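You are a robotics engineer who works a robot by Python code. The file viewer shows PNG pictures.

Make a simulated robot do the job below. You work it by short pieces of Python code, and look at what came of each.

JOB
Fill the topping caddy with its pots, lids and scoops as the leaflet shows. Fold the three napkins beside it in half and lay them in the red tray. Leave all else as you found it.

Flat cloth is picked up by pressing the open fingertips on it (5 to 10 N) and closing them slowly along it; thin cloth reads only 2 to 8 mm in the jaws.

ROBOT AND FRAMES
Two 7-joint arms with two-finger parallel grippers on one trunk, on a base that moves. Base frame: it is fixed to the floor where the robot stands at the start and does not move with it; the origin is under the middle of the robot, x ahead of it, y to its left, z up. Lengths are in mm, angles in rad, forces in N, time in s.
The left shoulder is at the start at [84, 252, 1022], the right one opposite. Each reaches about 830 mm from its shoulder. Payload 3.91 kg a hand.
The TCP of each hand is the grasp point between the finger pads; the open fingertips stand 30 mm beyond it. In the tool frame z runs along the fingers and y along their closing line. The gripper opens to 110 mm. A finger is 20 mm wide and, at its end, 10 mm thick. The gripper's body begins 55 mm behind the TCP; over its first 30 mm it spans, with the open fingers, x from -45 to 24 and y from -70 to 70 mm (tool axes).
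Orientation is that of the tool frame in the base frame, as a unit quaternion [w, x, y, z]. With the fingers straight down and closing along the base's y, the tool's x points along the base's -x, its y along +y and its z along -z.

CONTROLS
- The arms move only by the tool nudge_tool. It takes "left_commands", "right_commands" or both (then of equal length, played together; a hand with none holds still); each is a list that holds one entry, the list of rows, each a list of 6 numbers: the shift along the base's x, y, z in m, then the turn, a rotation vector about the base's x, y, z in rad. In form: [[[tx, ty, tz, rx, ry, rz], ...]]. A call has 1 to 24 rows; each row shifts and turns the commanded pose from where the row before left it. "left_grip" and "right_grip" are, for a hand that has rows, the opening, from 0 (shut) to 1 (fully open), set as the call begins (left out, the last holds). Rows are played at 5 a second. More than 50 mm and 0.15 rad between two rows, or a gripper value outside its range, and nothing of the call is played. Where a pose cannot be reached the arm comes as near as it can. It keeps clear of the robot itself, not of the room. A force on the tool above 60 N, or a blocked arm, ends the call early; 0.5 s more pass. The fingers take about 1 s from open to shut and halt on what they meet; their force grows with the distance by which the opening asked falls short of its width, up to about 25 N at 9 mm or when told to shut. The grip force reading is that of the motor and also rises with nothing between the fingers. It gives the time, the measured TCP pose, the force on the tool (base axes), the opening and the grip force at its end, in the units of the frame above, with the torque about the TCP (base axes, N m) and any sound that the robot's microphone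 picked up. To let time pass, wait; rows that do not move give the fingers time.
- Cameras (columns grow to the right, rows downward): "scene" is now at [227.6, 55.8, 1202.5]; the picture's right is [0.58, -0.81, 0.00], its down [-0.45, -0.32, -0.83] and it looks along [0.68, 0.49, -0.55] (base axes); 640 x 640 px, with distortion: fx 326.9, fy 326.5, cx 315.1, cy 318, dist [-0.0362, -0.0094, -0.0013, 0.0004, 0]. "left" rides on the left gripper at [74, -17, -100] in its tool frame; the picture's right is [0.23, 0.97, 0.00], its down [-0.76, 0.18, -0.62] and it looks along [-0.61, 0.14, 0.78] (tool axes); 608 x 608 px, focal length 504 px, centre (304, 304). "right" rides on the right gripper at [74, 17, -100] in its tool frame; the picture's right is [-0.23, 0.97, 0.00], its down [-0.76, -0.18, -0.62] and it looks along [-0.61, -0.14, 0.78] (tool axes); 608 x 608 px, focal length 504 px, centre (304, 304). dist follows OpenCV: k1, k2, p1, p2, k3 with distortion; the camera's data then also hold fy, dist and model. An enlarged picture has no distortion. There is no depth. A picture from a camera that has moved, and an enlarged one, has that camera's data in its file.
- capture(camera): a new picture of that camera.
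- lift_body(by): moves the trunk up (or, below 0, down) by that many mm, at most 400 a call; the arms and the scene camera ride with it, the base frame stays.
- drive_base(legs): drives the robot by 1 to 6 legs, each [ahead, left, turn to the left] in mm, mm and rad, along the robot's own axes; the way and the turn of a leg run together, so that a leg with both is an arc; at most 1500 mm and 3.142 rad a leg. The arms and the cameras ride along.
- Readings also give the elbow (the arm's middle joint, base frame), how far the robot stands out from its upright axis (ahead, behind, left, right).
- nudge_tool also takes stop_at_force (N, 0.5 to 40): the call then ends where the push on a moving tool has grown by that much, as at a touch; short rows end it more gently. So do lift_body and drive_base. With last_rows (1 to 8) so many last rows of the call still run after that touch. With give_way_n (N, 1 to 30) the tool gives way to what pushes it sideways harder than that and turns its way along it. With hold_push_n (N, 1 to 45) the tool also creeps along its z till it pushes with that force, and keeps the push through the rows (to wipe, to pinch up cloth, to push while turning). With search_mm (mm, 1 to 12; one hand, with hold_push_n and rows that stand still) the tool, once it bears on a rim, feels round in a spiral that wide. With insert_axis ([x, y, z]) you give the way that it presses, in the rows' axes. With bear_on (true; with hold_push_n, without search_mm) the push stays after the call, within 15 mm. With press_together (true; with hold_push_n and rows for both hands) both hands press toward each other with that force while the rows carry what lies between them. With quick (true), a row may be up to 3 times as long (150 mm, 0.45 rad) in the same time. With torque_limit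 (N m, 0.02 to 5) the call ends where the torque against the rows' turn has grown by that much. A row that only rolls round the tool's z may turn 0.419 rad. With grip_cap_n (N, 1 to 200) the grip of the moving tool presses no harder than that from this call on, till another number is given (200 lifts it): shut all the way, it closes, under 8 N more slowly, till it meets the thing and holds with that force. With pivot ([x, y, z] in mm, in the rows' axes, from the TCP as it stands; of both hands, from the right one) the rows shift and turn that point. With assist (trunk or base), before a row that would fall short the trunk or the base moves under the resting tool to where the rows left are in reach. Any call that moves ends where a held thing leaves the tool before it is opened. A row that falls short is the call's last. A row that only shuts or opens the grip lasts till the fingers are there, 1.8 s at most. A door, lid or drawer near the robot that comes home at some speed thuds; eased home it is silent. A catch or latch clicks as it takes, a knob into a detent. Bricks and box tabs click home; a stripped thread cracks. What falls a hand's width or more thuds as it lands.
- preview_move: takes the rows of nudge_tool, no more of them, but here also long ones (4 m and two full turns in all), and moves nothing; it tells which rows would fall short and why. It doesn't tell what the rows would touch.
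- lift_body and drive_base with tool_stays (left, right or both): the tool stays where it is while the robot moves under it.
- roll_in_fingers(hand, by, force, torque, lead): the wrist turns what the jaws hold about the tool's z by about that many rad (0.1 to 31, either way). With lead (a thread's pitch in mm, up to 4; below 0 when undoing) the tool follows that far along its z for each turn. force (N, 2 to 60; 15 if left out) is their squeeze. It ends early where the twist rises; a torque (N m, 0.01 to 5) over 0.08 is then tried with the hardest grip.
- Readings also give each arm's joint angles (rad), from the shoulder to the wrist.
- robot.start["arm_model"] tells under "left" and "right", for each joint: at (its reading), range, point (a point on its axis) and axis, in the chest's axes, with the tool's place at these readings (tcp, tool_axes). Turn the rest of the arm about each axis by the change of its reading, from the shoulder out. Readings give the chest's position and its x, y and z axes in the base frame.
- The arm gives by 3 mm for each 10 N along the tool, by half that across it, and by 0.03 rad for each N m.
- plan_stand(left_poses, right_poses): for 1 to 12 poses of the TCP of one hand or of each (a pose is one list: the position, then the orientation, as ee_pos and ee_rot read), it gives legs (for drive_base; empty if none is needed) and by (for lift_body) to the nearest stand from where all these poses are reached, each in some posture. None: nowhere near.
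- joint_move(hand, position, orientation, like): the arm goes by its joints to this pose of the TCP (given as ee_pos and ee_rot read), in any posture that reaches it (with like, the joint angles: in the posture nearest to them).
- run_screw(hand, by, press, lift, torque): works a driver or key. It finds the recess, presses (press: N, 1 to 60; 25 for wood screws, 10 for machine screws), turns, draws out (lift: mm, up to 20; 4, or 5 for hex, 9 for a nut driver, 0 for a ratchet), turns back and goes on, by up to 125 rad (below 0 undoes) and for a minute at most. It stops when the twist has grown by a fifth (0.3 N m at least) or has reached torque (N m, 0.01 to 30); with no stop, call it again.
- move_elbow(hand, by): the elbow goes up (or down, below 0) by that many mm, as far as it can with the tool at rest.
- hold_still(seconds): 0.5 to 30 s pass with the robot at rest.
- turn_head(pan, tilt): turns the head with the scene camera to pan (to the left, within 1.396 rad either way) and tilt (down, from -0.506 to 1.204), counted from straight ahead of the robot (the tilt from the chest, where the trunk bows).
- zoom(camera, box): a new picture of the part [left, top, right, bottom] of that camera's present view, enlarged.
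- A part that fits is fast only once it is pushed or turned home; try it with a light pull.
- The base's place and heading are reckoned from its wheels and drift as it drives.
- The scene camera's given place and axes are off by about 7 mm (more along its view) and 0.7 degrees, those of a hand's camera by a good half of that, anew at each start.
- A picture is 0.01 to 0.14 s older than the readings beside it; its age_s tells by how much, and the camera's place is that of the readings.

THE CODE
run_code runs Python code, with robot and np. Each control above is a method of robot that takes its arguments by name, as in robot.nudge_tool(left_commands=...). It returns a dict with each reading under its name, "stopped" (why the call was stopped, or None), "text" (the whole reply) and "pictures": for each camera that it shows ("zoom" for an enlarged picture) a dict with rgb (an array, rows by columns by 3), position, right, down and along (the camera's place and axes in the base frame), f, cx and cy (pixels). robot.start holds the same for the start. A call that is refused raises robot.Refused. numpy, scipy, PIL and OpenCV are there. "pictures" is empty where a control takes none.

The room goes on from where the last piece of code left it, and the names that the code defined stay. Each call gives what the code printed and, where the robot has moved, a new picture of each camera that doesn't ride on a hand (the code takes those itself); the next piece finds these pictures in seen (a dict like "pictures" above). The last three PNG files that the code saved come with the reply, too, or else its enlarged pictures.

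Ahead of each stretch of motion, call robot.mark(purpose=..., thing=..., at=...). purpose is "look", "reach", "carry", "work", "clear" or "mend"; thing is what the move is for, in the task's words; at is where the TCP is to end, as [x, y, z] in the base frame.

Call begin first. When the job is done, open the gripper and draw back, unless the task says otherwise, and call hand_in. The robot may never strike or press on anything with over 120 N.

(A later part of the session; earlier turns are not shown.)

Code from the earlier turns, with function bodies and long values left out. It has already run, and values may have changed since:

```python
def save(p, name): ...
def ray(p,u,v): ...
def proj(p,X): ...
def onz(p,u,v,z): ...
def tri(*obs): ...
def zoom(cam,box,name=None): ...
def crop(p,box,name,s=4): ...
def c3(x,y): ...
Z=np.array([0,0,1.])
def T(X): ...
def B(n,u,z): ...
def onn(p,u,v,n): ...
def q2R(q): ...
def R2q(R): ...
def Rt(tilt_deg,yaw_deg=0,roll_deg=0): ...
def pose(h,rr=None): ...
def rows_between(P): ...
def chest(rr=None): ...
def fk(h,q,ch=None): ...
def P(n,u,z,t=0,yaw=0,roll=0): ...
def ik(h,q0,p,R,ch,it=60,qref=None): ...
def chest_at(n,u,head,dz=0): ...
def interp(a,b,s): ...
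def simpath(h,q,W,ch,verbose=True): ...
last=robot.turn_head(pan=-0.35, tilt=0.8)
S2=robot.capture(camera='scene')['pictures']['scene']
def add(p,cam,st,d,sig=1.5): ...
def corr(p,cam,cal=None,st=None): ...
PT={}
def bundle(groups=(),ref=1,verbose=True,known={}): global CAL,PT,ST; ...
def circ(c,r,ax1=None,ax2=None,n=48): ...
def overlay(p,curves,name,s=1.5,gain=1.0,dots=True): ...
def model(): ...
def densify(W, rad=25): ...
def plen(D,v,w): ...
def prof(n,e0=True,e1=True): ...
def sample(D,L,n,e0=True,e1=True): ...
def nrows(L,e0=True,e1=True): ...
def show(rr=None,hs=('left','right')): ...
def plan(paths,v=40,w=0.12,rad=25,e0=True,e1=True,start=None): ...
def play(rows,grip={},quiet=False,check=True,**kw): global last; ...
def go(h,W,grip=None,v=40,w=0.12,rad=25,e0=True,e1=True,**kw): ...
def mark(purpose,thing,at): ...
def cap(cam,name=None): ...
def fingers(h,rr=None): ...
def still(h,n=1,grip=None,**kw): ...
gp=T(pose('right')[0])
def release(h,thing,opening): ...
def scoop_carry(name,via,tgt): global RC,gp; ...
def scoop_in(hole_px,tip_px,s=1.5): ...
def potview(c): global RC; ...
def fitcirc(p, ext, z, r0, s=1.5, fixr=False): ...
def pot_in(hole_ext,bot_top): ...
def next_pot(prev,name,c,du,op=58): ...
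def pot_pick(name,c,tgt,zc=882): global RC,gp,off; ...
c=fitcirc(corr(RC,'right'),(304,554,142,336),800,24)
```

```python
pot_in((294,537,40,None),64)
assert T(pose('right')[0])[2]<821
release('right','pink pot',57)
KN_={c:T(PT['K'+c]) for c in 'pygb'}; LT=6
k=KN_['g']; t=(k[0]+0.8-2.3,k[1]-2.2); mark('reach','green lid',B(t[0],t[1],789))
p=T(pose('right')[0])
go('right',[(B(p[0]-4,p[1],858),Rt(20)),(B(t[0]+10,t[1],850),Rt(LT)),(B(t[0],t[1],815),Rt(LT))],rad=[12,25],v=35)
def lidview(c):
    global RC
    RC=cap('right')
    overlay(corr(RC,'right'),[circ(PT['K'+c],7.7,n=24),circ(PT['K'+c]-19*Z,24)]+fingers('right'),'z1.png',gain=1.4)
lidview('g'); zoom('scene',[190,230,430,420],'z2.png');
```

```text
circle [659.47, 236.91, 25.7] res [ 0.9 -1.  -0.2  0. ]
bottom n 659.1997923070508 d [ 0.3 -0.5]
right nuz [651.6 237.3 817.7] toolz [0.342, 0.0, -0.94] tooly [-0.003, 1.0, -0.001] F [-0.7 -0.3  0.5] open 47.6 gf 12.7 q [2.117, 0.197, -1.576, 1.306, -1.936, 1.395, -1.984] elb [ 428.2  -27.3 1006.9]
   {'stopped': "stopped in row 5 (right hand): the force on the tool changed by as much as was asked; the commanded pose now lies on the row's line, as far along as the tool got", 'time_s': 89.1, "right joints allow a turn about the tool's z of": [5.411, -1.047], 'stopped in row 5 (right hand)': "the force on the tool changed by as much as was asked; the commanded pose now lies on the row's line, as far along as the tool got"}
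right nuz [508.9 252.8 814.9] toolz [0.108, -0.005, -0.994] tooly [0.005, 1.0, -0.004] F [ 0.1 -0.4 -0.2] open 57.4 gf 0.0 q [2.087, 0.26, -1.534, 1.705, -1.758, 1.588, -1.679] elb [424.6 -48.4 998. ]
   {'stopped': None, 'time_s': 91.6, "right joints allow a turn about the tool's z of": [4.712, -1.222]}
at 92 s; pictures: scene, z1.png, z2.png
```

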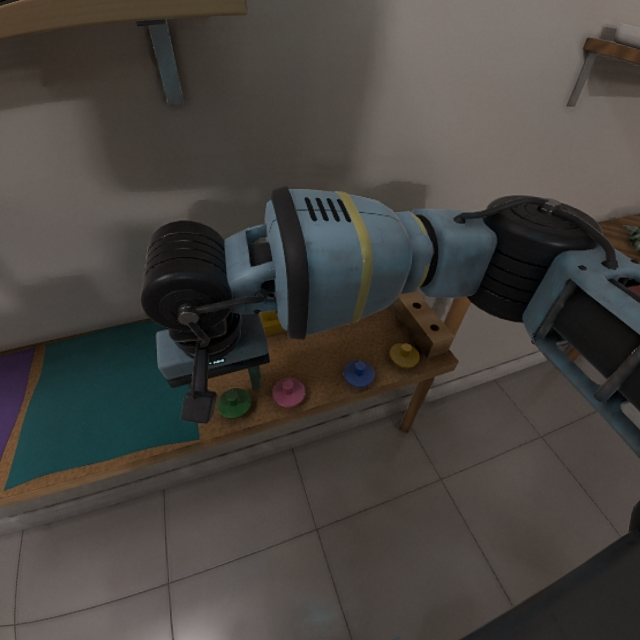

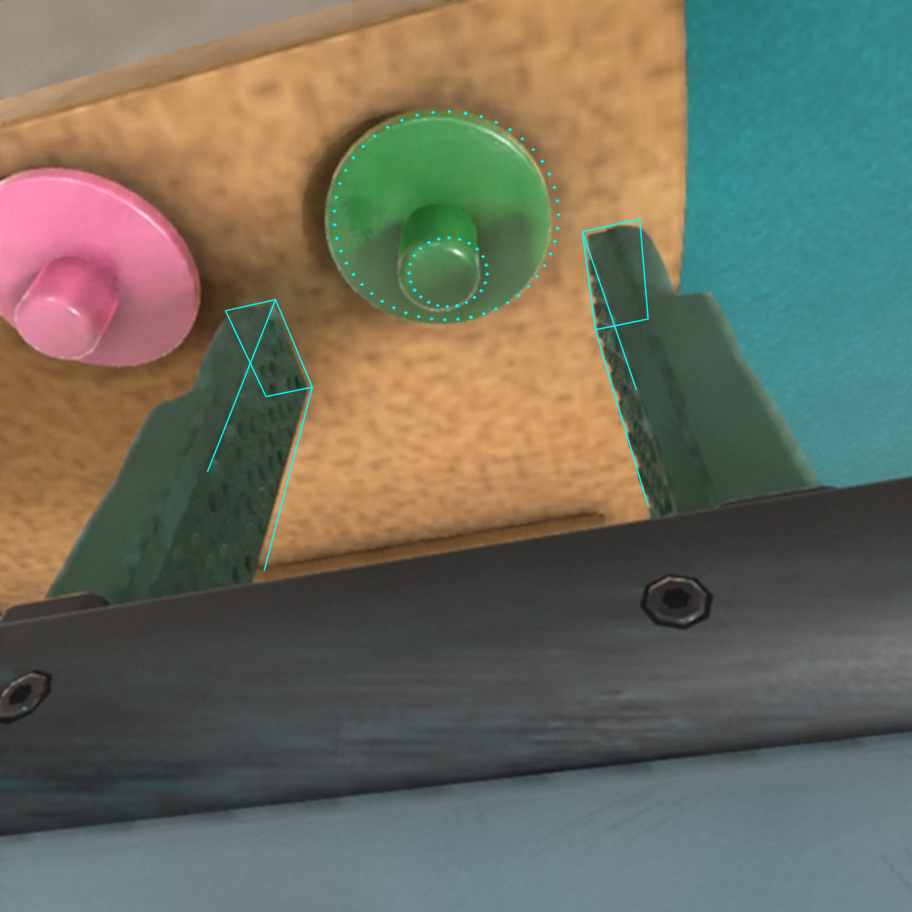

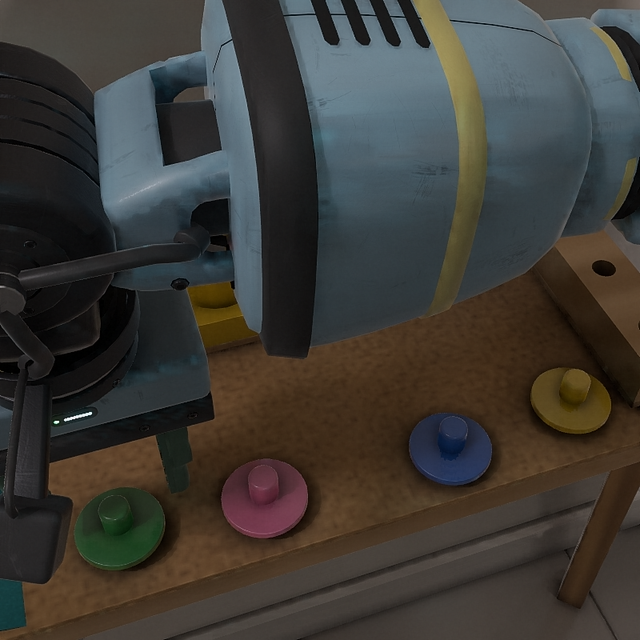

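```python
c_=corr(RC,'right')
kk=fitcirc(c_,(399,481,238,311),774,8)
for z in (752,754,756,758,760):
    uv=proj(c_,circ(B(kk[0],kk[1],z),8,n=90))*1.5; uv2=proj(c_,circ(B(kk[0],kk[1],z),24,n=90))*1.5
    print(z,'knob base top',uv[:,1].min().round(1),'disc',uv2.min(0),uv2.max(0))
zoom('right',[200,60,390,230],'z1.png');
```

```text
circle [510.65, 253.53, 8.16] res [-0.2  0.2  0.3 -0.3  0. ]
752 knob base top 187.0 disc [328.5 108.7] [549.  314.4]
754 knob base top 191.3 disc [327.6 112.6] [550.  319.2]
756 knob base top 195.7 disc [326.7 116.6] [551.1 324. ]
758 knob base top 200.1 disc [325.7 120.6] [552.1 329. ]
760 knob base top 204.7 disc [324.8 124.8] [553.2 334. ]
at 92 s; pictures: z1.png
```

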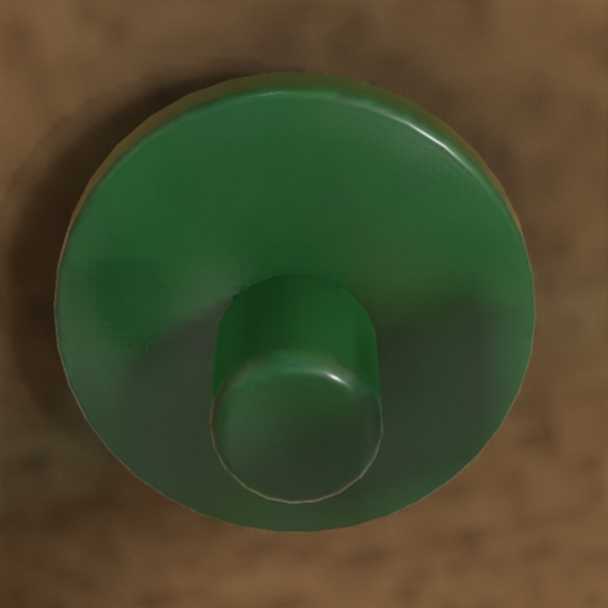

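```python
PC={'g':(657.9,85.4),'y':(658.9,161.2),'b':(657.4,9.0),'p':(658.7,237.3)}
def lid_pick(name,k,c):
    global gp,RC,off
    tg=B(k[0]-2.4,k[1],791); mark('reach',name,tg)
    go('right',[(tg+10*Z,Rt(LT)),(tg,Rt(LT))],v=12,rad=4,quiet=True,grip=34)
    still('right',1,0,grip_cap_n=200)
    gp=T(pose('right')[0]); off=np.array([k[0]-gp[0],0])
    assert 11<last['right_opening']<18
    t=(PC[c][0]-off[0],PC[c][1])
    mark('carry',name,B(t[0],t[1],845))
    d=np.array(t)-gp[:2]
    go('right',[(B(gp[0],gp[1],830),Rt(LT)),(B(gp[0]+d[0]*0.35,gp[1]+d[1]*0.6,885),Rt(LT)),(B(t[0],t[1],885),Rt(LT)),(B(t[0],t[1],859),Rt(LT))],rad=[18,30,14],v=38)
    lidover(c)
def lidover(c):
    global RC
    RC=zoom('right',[170,20,410,260]); p=T(pose('right')[0])
    overlay(corr(RC,'right'),[circ(B(*PC[c],806.5),24),circ(B(p[0]+off[0],p[1],p[2]-gp[2]+752.5),24)],'z1.png',gain=1.5)
lid_pick('green lid',kk,'g')
uv=proj(corr(S2,'scene'),B(*PC['g'],815)); zoom('scene',[int(uv[0]-50),int(uv[1]-50),int(uv[0]+50),int(uv[1]+50)],'z2.png');
```

```text
right nuz [508.1 253.7 791.4] toolz [0.101, -0.001, -0.995] tooly [-0.001, 1.0, -0.002] F [-0.1 -0.3  0.5] open 14.5 gf 25.4 q [2.051, 0.257, -1.56, 1.693, -1.789, 1.555, -1.688] elb [423.5 -47.6 986.2]
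   {'stopped': None, 'time_s': 93.2, "right joints allow a turn about the tool's z of": [4.887, -1.222]}
right nuz [655.9  85.4 858.7] toolz [0.105, 0.004, -0.994] tooly [-0.001, 1.0, 0.004] F [-0.3 -0.2 -0.4] open 14.5 gf 25.4 q [2.143, 0.482, -1.452, 1.293, -1.698, 1.592, -2.321] elb [ 406.6 -120.  1020. ]
   {'stopped': None, 'time_s': 95.6, "right joints allow a turn about the tool's z of": [5.411, -0.698]}
at 96 s; pictures: scene, z1.png, z2.png
```

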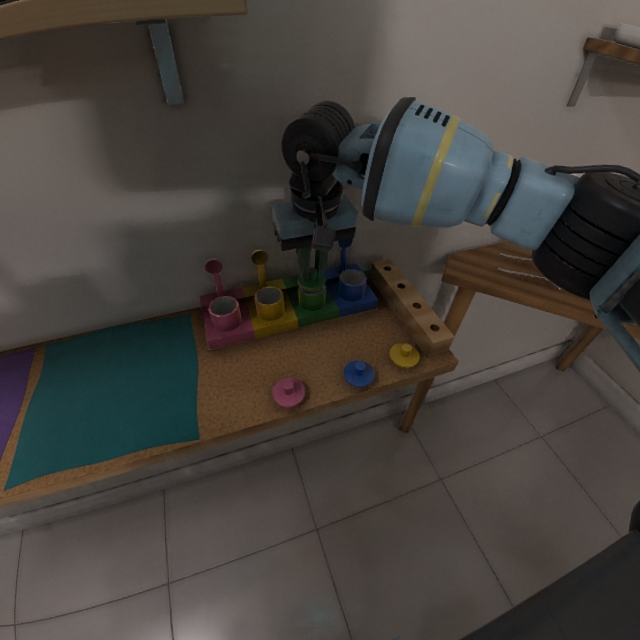

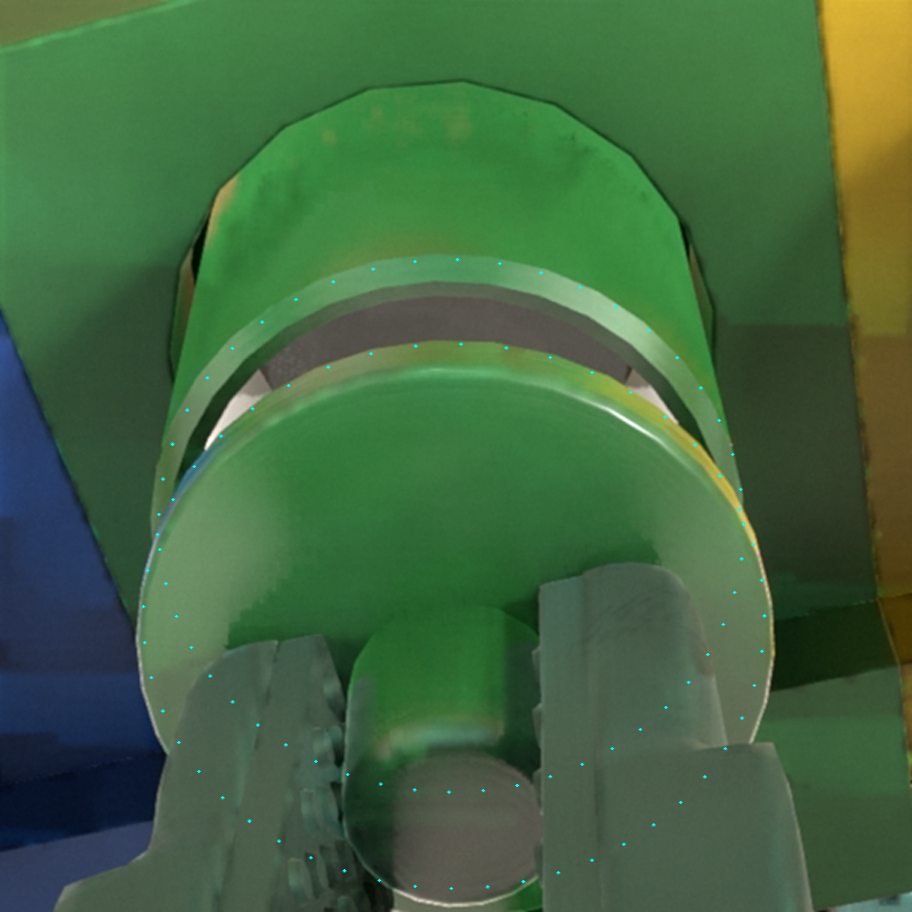

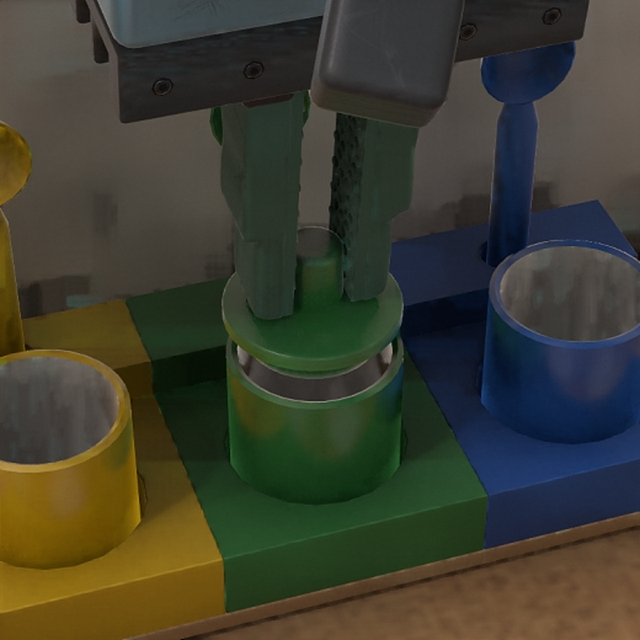

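```python
p=T(pose('right')[0])
rows=[list(map(float,B(-0.4,-0.2,-3)/1000))+[0,0,0]]+[[0,0,-0.004,0,0,0]]*4
play({'right':rows},stop_at_force=6)
lidover('g')
zoom('scene',[int(uv[0]-50),int(uv[1]-50),int(uv[0]+50),int(uv[1]+50)],'z2.png');
```

```text
right nuz [655.5  85.  846.4] toolz [0.105, 0.004, -0.994] tooly [-0.001, 1.0, 0.004] F [ 0.  -0.7  0.7] open 14.5 gf 24.9 q [2.124, 0.483, -1.459, 1.297, -1.709, 1.573, -2.32] elb [ 406.4 -120.8 1014.1]
   {'stopped': "stopped in row 5 (right hand): the force on the tool changed by as much as was asked; the commanded pose now lies on the row's line, as far along as the tool got", 'time_s': 97.3, "right joints allow a turn about the tool's z of": [5.411, -0.698], 'stopped in row 5 (right hand)': "the force on the tool changed by as much as was asked; the commanded pose now lies on the row's line, as far along as the tool got"}
at 97 s; pictures: scene, z1.png, z2.png
```

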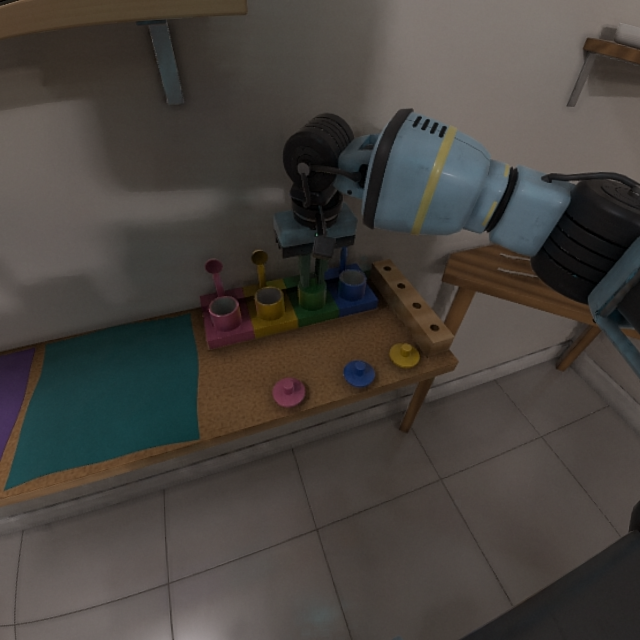

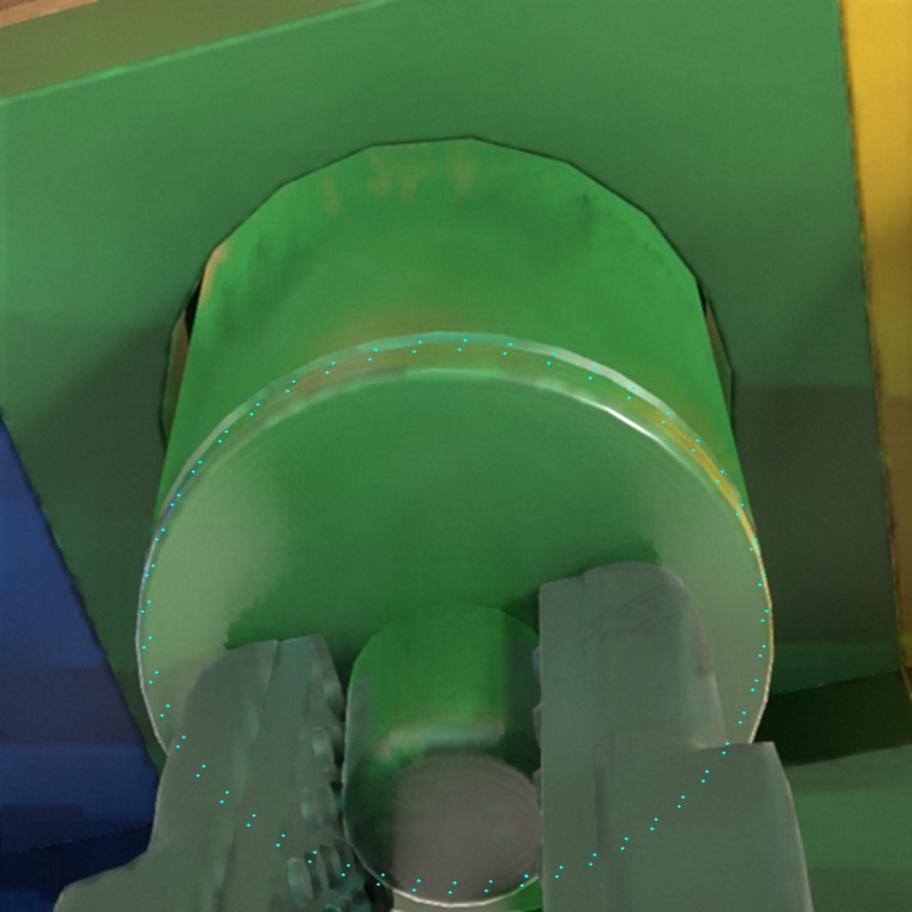

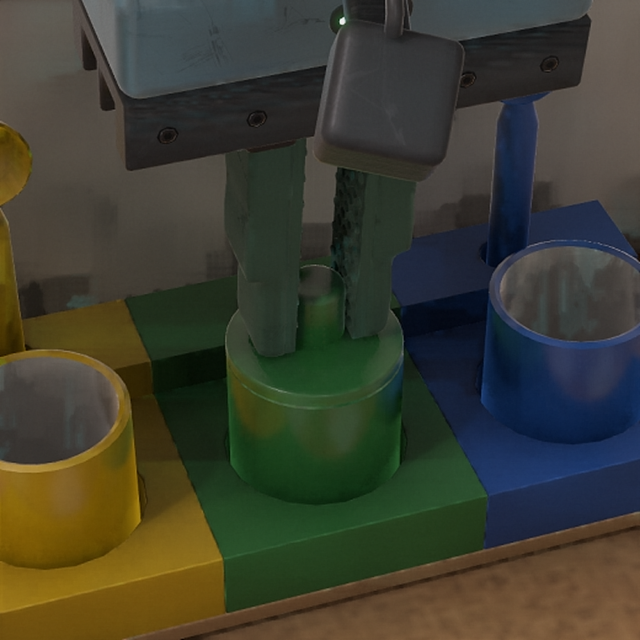

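```python
mark('work','green lid',B(655.5,85,845))
play({'right':[[0.]*6]*6},check=False,hold_push_n=25,insert_axis=[0,0,-1])
print(last['text'])
lidover('g')
zoom('scene',[int(uv[0]-50),int(uv[1]-50),int(uv[0]+50),int(uv[1]+50)],'z2.png');
```

```text
right nuz [655.2  85.3 846. ] toolz [0.111, 0.001, -0.994] tooly [0.001, 1.0, 0.001] F [-0.7 -3.1 24.3] open 14.5 gf 25.1 q [2.121, 0.483, -1.457, 1.299, -1.717, 1.567, -2.318] elb [ 406.3 -121.1 1013. ]
   {'stopped': None, 'time_s': 98.6, "right joints allow a turn about the tool's z of": [5.411, -0.698]}
time_s: 98.6
left_ee_pos: [180.4, 685.5, 1006.9]
left_ee_rot: [0.0, -0.147, 0.989, -0.002]
left_force: [-0.4, 0.3, -0.2]
left_mean force: [-0.35, 0.16, -0.16]
left_moment: [-0.04, -0.06, 0.01]
left_opening: 109.9
left_grip_force: 0.0
left_joint angles: [0.497, 1.958, 0.518, 2.224, 2.126, -1.632, 0.803]
left_elbow: [-97.2, 813.1, 1160.9]
right_ee_pos: [609.2, 255.7, 846.0]
right_ee_rot: [0.055, -0.133, 0.99, 0.008]
right_force: [0.2, -3.2, 24.3]
right_mean force: [0.14, -2.26, 18.35]
right_moment: [-0.13, 0.12, 0.0]
right_opening: 14.5
right_grip_force: 25.1
right_joint angles: [2.121, 0.483, -1.457, 1.299, -1.717, 1.567, -2.318]
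right_elbow: [423.9, -9.2, 1013.0]
right joints allow a turn about the tool's z of: [5.411, -0.698]
trunk travel left (down, up): [-285.0, 229.0]
robot x, y, heading: [-58.6, 246.9, 0.289]
stands out: [680.0, 320.0, 630.0, 450.0]
chest position: [3.0, 264.2, 1036.5]
chest axes: [[0.793, 0.2326, -0.5631], [-0.2817, 0.9595, -0.0003], [0.5402, 0.1588, 0.8264]]
head pan, tilt: [-0.353, 0.801]
at 99 s; pictures: scene, z1.png, z2.png
```

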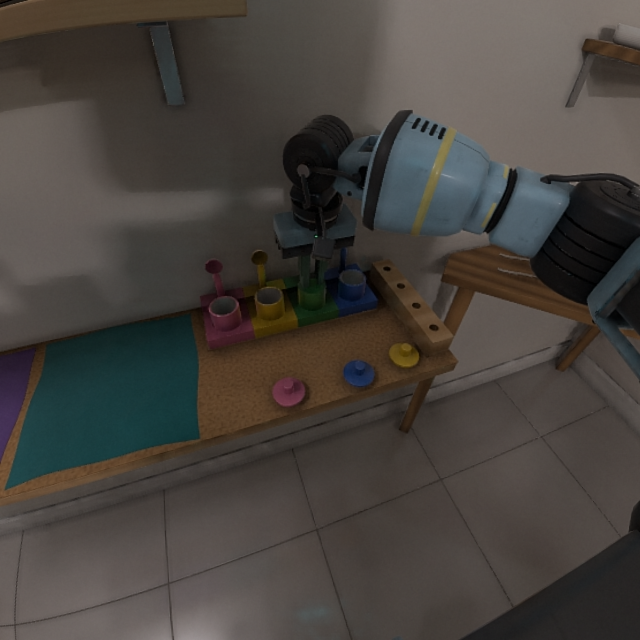

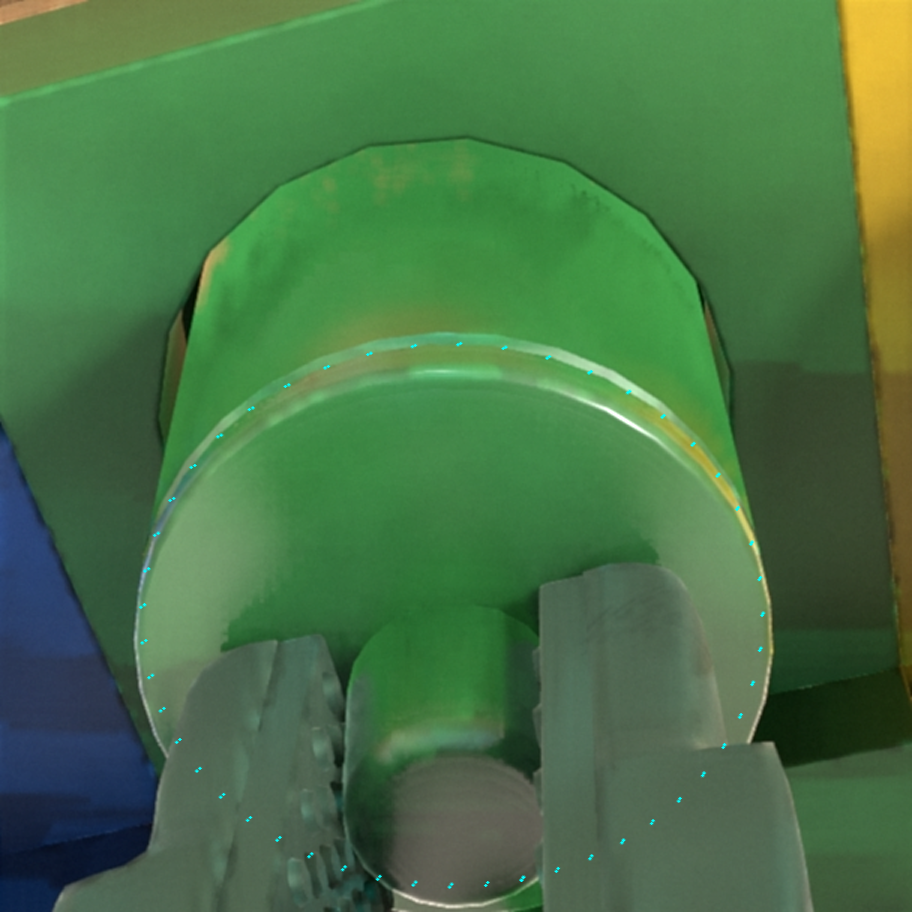

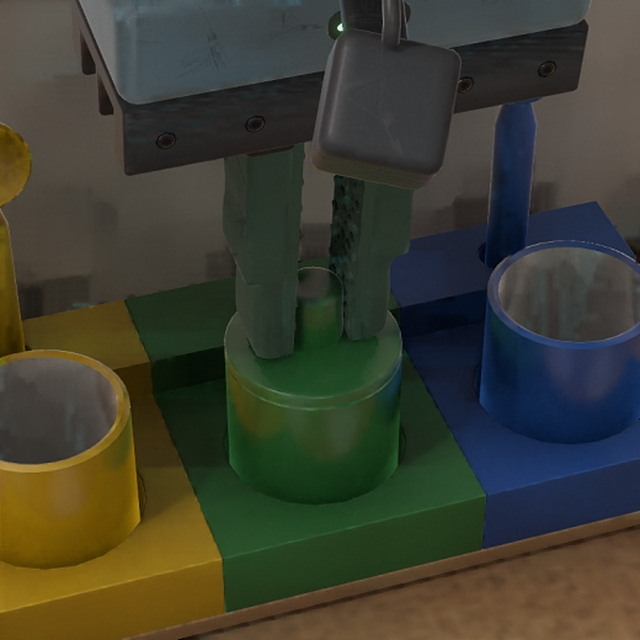

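```python
mark('clear','green lid',B(655.5,85,860))
play({'right':[[0,0,0.004,0,0,0]]},{'right':34},check=False)
def to_lid(name,c):
    k=KN_[c]; t=(k[0]+0.3-2.4,k[1]-1.9); mark('reach',name,B(t[0],t[1],791))
    p=T(pose('right')[0])
    go('right',[(B(p[0],p[1],884),Rt(LT)),(B(t[0]+25,t[1],866),Rt(LT)),(B(t[0],t[1],835),Rt(LT)),(B(t[0],t[1],812),Rt(LT))],rad=[12,25,10],v=38)
    lidview(c)
to_lid('blue lid','b')
zoom('scene',[int(uv[0]-40),int(uv[1]-40),int(uv[0]+40),int(uv[1]+40)],'z2.png');
```

```text
right nuz [654.3  87.6 846.2] toolz [0.11, 0.005, -0.994] tooly [-0.002, 1.0, 0.005] F [-0.9  2.  18.3] open 33.1 gf 0.0 q [2.121, 0.482, -1.457, 1.3, -1.714, 1.569, -2.314] elb [ 406.7 -120.1 1012.8]
   {'stopped': None, 'time_s': 99.4, "right joints allow a turn about the tool's z of": [5.585, -0.698]}
right nuz [497.5  60.5 801.6] toolz [0.098, -0.003, -0.995] tooly [0.001, 1.0, -0.003] F [-0.1 -0.5 -0.1] open 33.6 gf 0.1 q [2.021, 0.822, -1.492, 2.03, -1.77, 1.555, -1.922] elb [ 345.8 -217.2  989. ]
   {'stopped': None, 'time_s': 101.5, "right joints allow a turn about the tool's z of": [5.061, -1.047]}
at 101 s; pictures: scene, z1.png, z2.png
```

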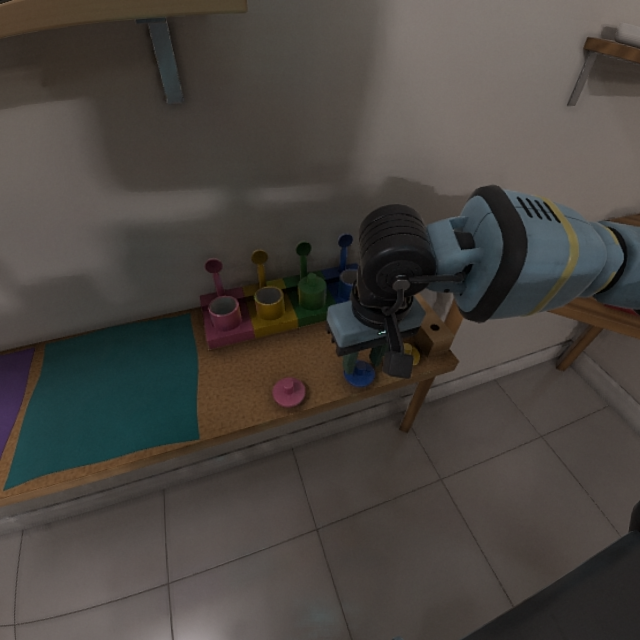

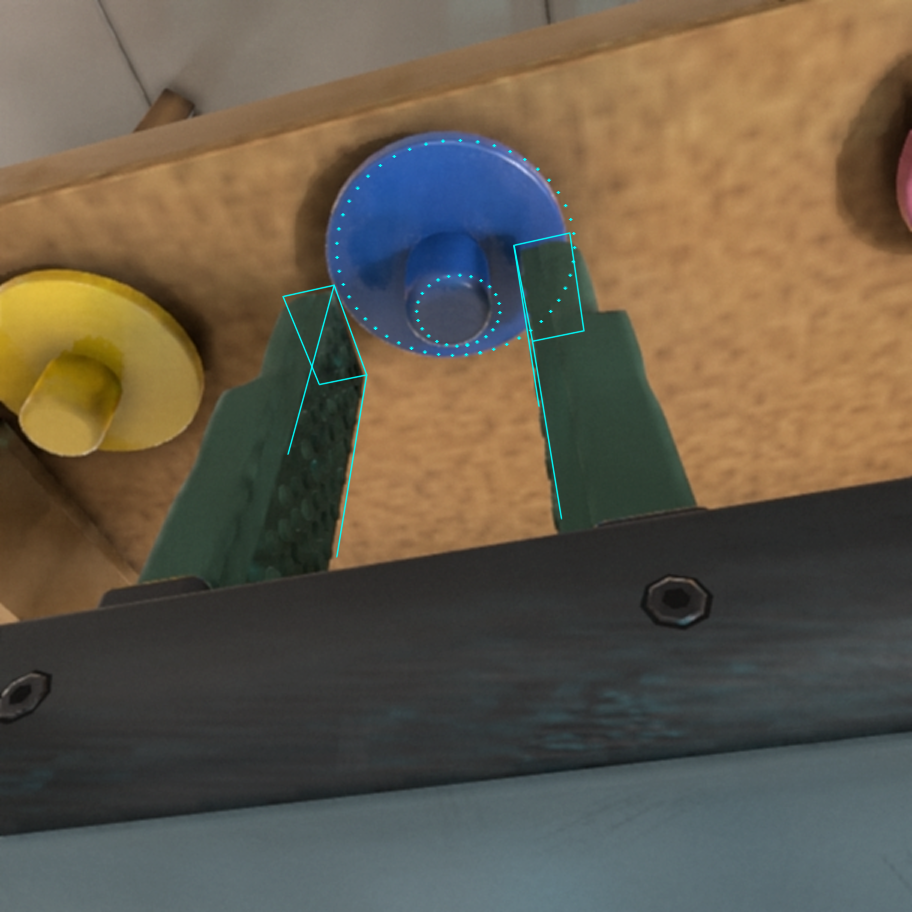

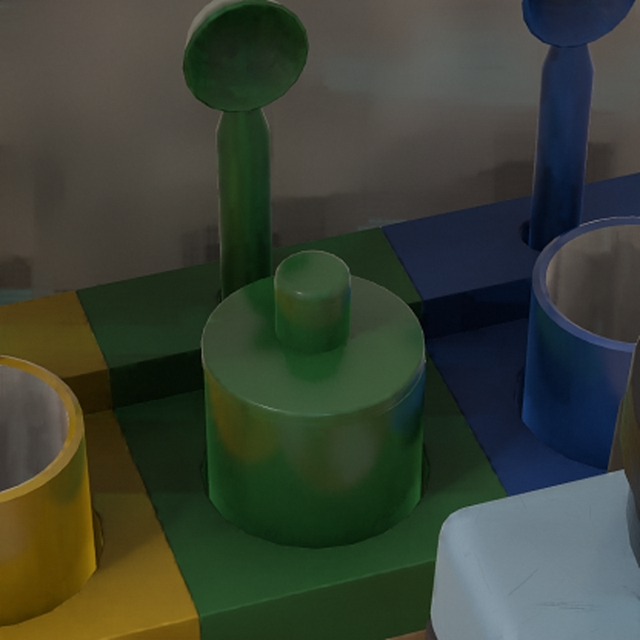

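```python
kk=fitcirc(corr(RC,'right'),(405,493,None,347),774,8.16,fixr=True)
def lid_pick(name,k,c):
    global gp,RC,off
    tg=B(k[0]-2.4,k[1],791); mark('reach',name,tg)
    go('right',[(tg+6*Z,Rt(LT)),(tg,Rt(LT))],v=12,rad=3,quiet=True)
    still('right',1,0,grip_cap_n=200)
    gp=T(pose('right')[0]); off=np.array([k[0]-gp[0],0])
    assert 11<last['right_opening']<18
    t=(PC[c][0]-off[0]-0.6,PC[c][1])
    mark('carry',name,B(t[0],t[1],846))
    d=np.array(t)-gp[:2]
    go('right',[(B(gp[0],gp[1],830),Rt(LT)),(B(gp[0]+d[0]*0.35,gp[1]+d[1]*0.75,885),Rt(LT)),(B(t[0],t[1],885),Rt(LT)),(B(t[0],t[1],859),Rt(LT))],rad=[18,30,14],v=38)
    lidover(c)
lid_pick('blue lid',kk,'b')
```

```text
circle [498.92, 63.29, 8.16] res [-0.1  0.1  0.   0. ]
right nuz [497.   63.2 791.4] toolz [0.107, 0.004, -0.994] tooly [0.001, 1.0, 0.004] F [-0.2  0.4  1.9] open 14.8 gf 25.0 q [2.0, 0.82, -1.501, 2.035, -1.801, 1.532, -1.911] elb [ 344.8 -217.2  984.1]
   {'stopped': None, 'time_s': 102.5, "right joints allow a turn about the tool's z of": [5.061, -1.047]}
right nuz [655.2   9.2 859. ] toolz [0.102, -0.006, -0.995] tooly [0.001, 1.0, -0.006] F [-0.  -0.5 -0.5] open 14.8 gf 25.0 q [2.138, 0.635, -1.442, 1.332, -1.693, 1.595, -2.436] elb [ 383.6 -166.8 1019.1]
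   {'stopped': None, 'time_s': 104.7, "right joints allow a turn about the tool's z of": [5.411, -0.524]}
at 105 s; pictures: scene, z1.png
```

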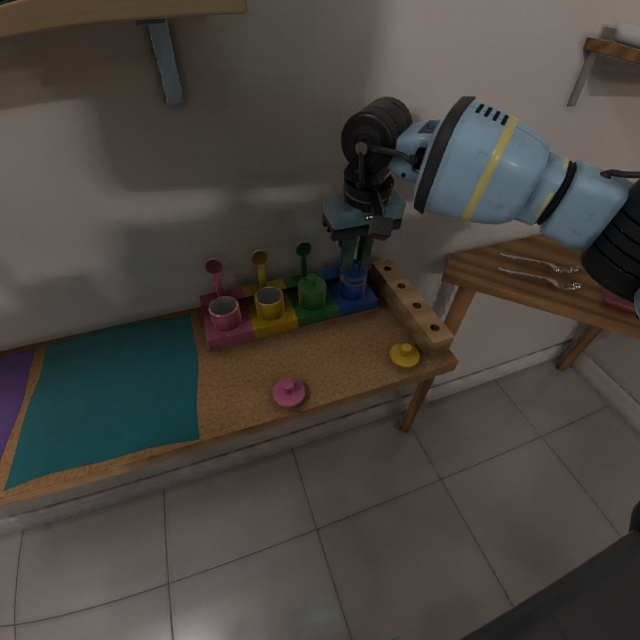

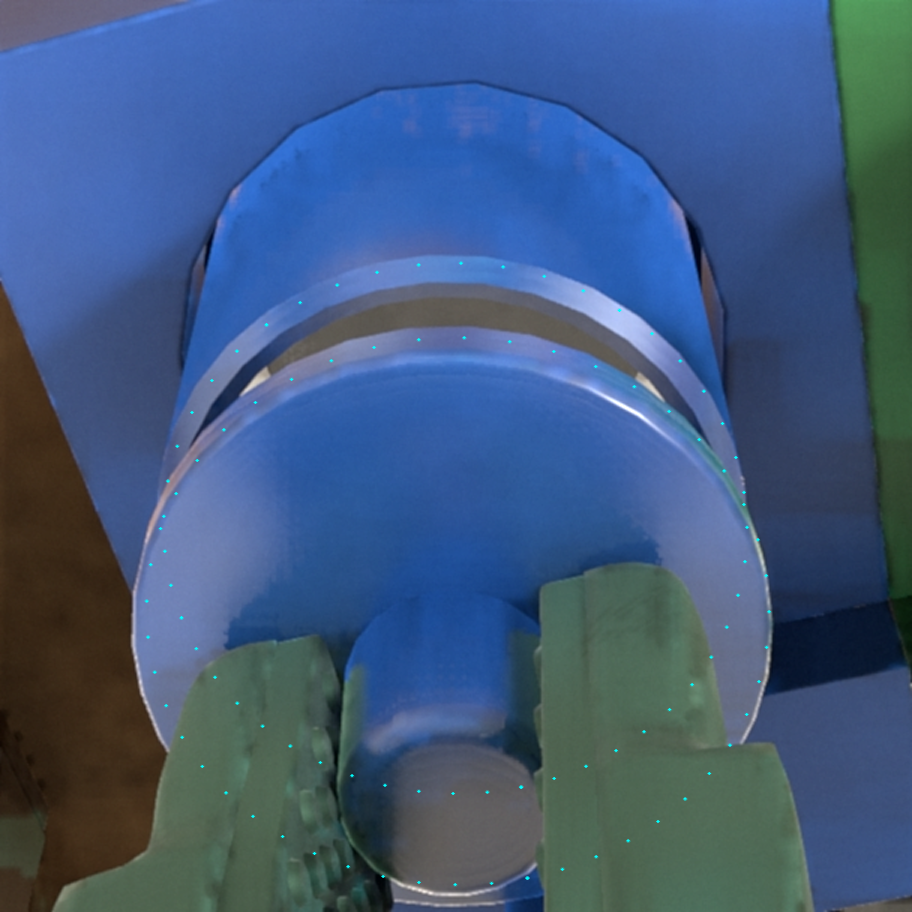

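```python
def lid_on(dn,du):
    rows=[list(map(float,B(dn,du,-3)/1000))+[0,0,0]]+[[0,0,-0.005,0,0,0]]*4
    play({'right':rows},stop_at_force=10)
    overlay(zoom('right',[170,20,410,260]),[],'z2.png',gain=1.5)
    assert T(pose('right')[0])[2]<848
lid_on(0.2,0.5)
release('right','blue lid',34)
to_lid('yellow lid','y')
```

```text
right nuz [655.2  10.1 846.2] toolz [0.102, -0.006, -0.995] tooly [0.001, 1.0, -0.006] F [ 0.3 -0.4  0.9] open 14.8 gf 25.2 q [2.117, 0.635, -1.445, 1.333, -1.705, 1.574, -2.435] elb [ 383.7 -166.5 1013.1]
   {'stopped': "stopped in row 5 (right hand): the force on the tool changed by as much as was asked; the commanded pose now lies on the row's line, as far along as the tool got", 'time_s': 106.3, "right joints allow a turn about the tool's z of": [5.411, -0.524], 'stopped in row 5 (right hand)': "the force on the tool changed by as much as was asked; the commanded pose now lies on the row's line, as far along as the tool got"}
right nuz [505.9 -22.1 812.5] toolz [0.104, 0.006, -0.995] tooly [0.001, 1.0, 0.006] F [-0.3 -0.7  0.4] open 33.6 gf 0.0 q [2.011, 1.033, -1.45, 2.019, -1.738, 1.531, -2.142] elb [ 294.2 -265.6  998. ]
   {'stopped': None, 'time_s': 108.9, "right joints allow a turn about the tool's z of": [5.061, -0.873]}
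at 109 s; pictures: scene, z2.png, z1.png
```

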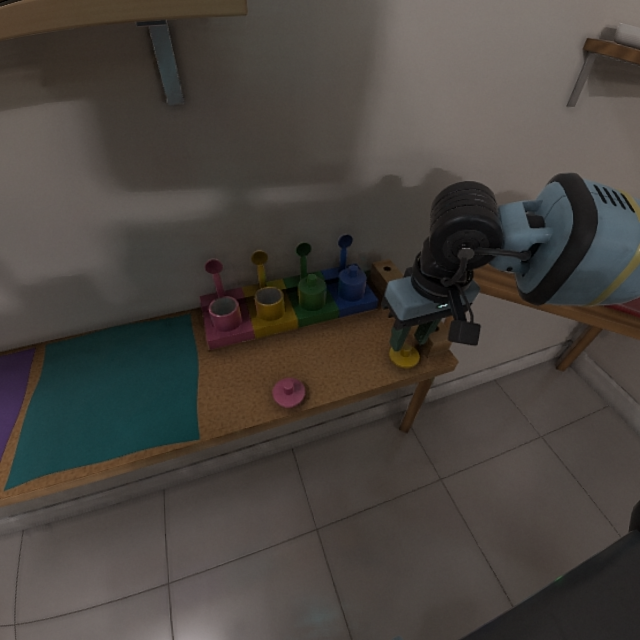

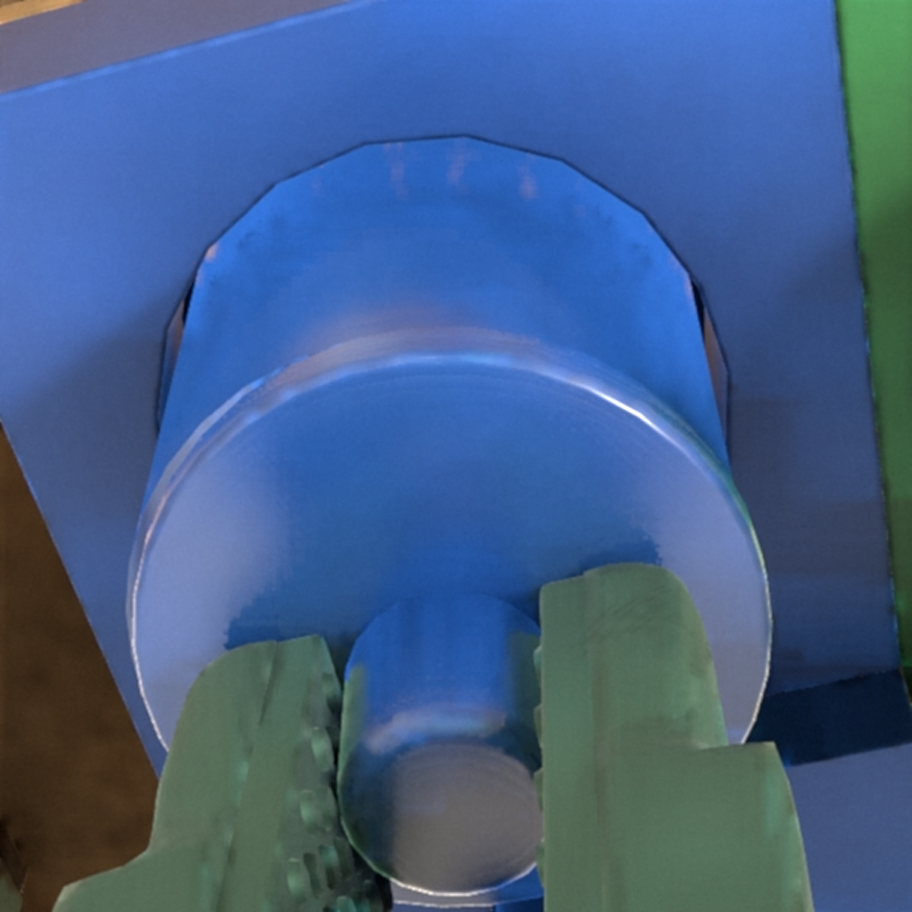

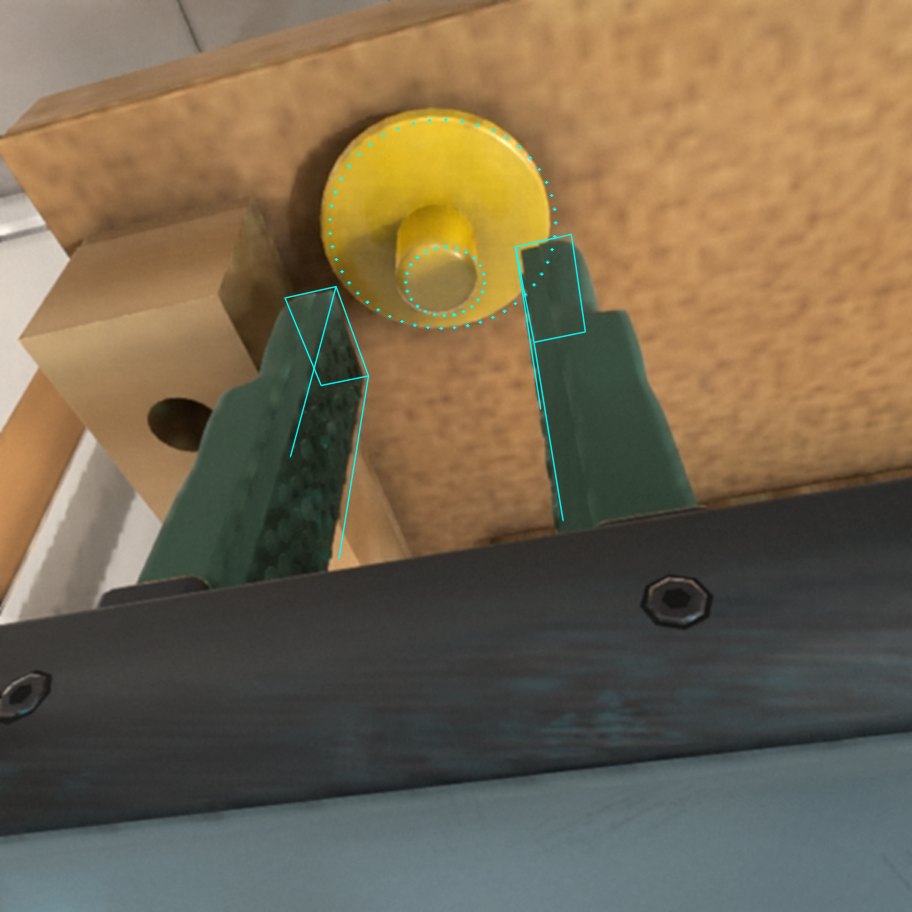

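```python
kk=fitcirc(corr(RC,'right'),(395,478,None,314),774,8.16,fixr=True)
def lid_pick(name,k,c):
    global gp,RC,off
    tg=B(k[0]-2.4,k[1],791.3); mark('reach',name,tg)
    go('right',[(tg+8*Z,Rt(LT)),(tg,Rt(LT))],v=12,rad=3,quiet=True,grip=27)
    still('right',1,0,grip_cap_n=200)
    gp=T(pose('right')[0]); off=np.array([k[0]-gp[0],0])
    assert 11<last['right_opening']<18
    t=(PC[c][0]-off[0]-0.3,PC[c][1])
    mark('carry',name,B(t[0],t[1],846))
    d=np.array(t)-gp[:2]
    go('right',[(B(gp[0],gp[1],830),Rt(LT)),(B(gp[0]+d[0]*0.45,gp[1]+d[1]*0.8,880),Rt(LT)),(B(t[0],t[1],882),Rt(LT)),(B(t[0],t[1],859),Rt(LT))],rad=[18,30,14],v=38)
    lidover(c)
lid_pick('yellow lid',kk,'y')
```

```text
circle [506.47, -21.31, 8.16] res [-0.4  0.4  0.   0. ]
right nuz [503.9 -21.3 791.2] toolz [0.106, -0.004, -0.994] tooly [-0.003, 1.0, -0.004] F [ 0.1 -0.4  0. ] open 14.8 gf 24.9 q [1.97, 1.03, -1.47, 2.023, -1.787, 1.499, -2.135] elb [ 293.6 -264.   988.9]
   {'stopped': None, 'time_s': 110.4, "right joints allow a turn about the tool's z of": [5.236, -0.873]}
right nuz [656.4 161.  859. ] toolz [0.107, 0.002, -0.994] tooly [-0.003, 1.0, 0.002] F [ 0.1 -0.7 -0.3] open 14.8 gf 25.3 q [2.145, 0.298, -1.447, 1.194, -1.721, 1.602, -2.243] elb [ 423.7  -61.4 1019. ]
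   {'stopped': None, 'time_s': 113.0, "right joints allow a turn about the tool's z of": [5.411, -0.698]}
at 113 s; pictures: scene, z1.png
```

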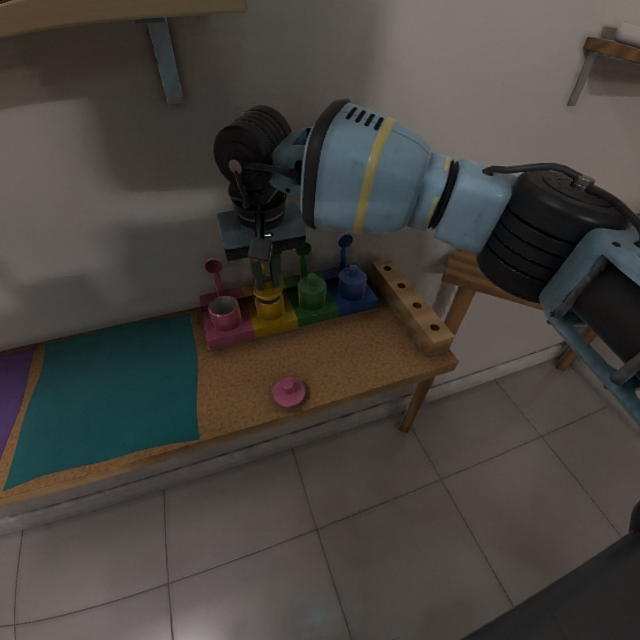

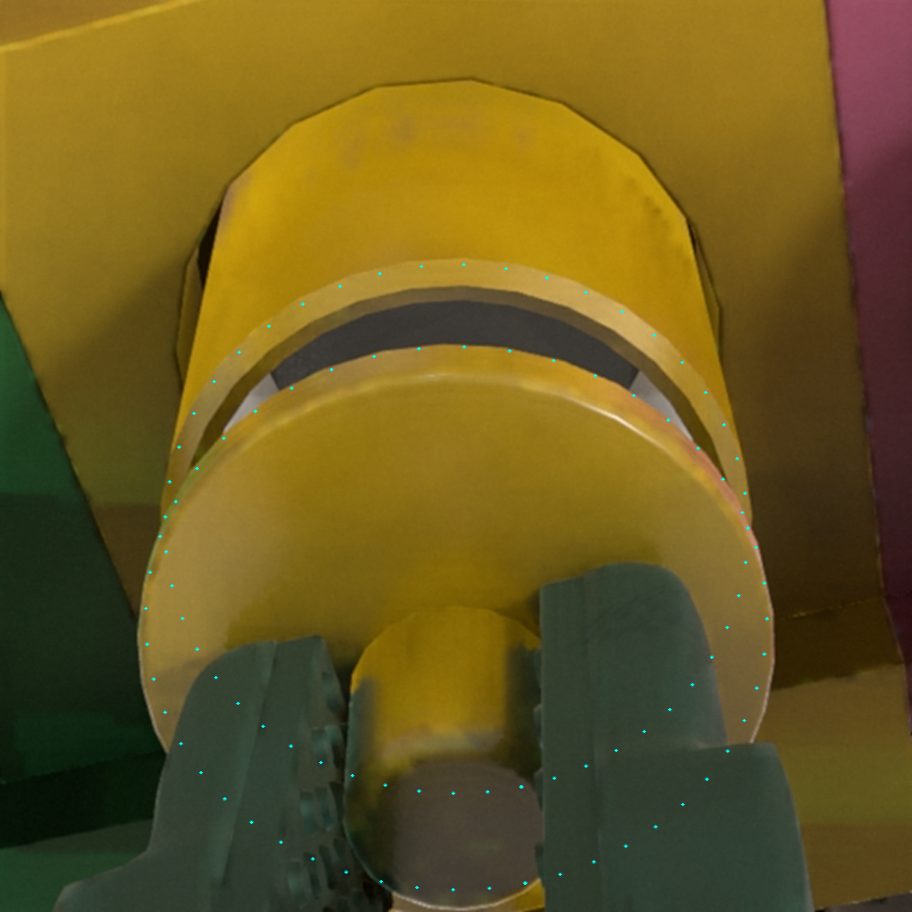

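```python
lid_on(-0.8,0.3)
release('right','yellow lid',34)
to_lid('pink lid','p')
```

```text
right nuz [654.9 161.8 846.4] toolz [0.107, -0.0, -0.994] tooly [-0.003, 1.0, -0.0] F [-0.5 -0.6  1.4] open 14.8 gf 25.7 q [2.126, 0.302, -1.456, 1.203, -1.733, 1.583, -2.236] elb [ 423.5  -62.3 1013. ]
   {'stopped': "stopped in row 5 (right hand): the force on the tool changed by as much as was asked; the commanded pose now lies on the row's line, as far along as the tool got", 'time_s': 114.7, "right joints allow a turn about the tool's z of": [5.411, -0.698], 'stopped in row 5 (right hand)': "the force on the tool changed by as much as was asked; the commanded pose now lies on the row's line, as far along as the tool got"}
right nuz [500.6 173.4 811.7] toolz [0.101, 0.004, -0.995] tooly [0.007, 1.0, 0.005] F [ 0.1 -0.8 -0.1] open 33.6 gf 0.0 q [2.032, 0.497, -1.477, 1.897, -1.778, 1.614, -1.733] elb [ 402.3 -125.1  983.9]
   {'stopped': None, 'time_s': 117.2, "right joints allow a turn about the tool's z of": [4.887, -1.222]}
at 117 s; pictures: scene, z2.png, z1.png
```

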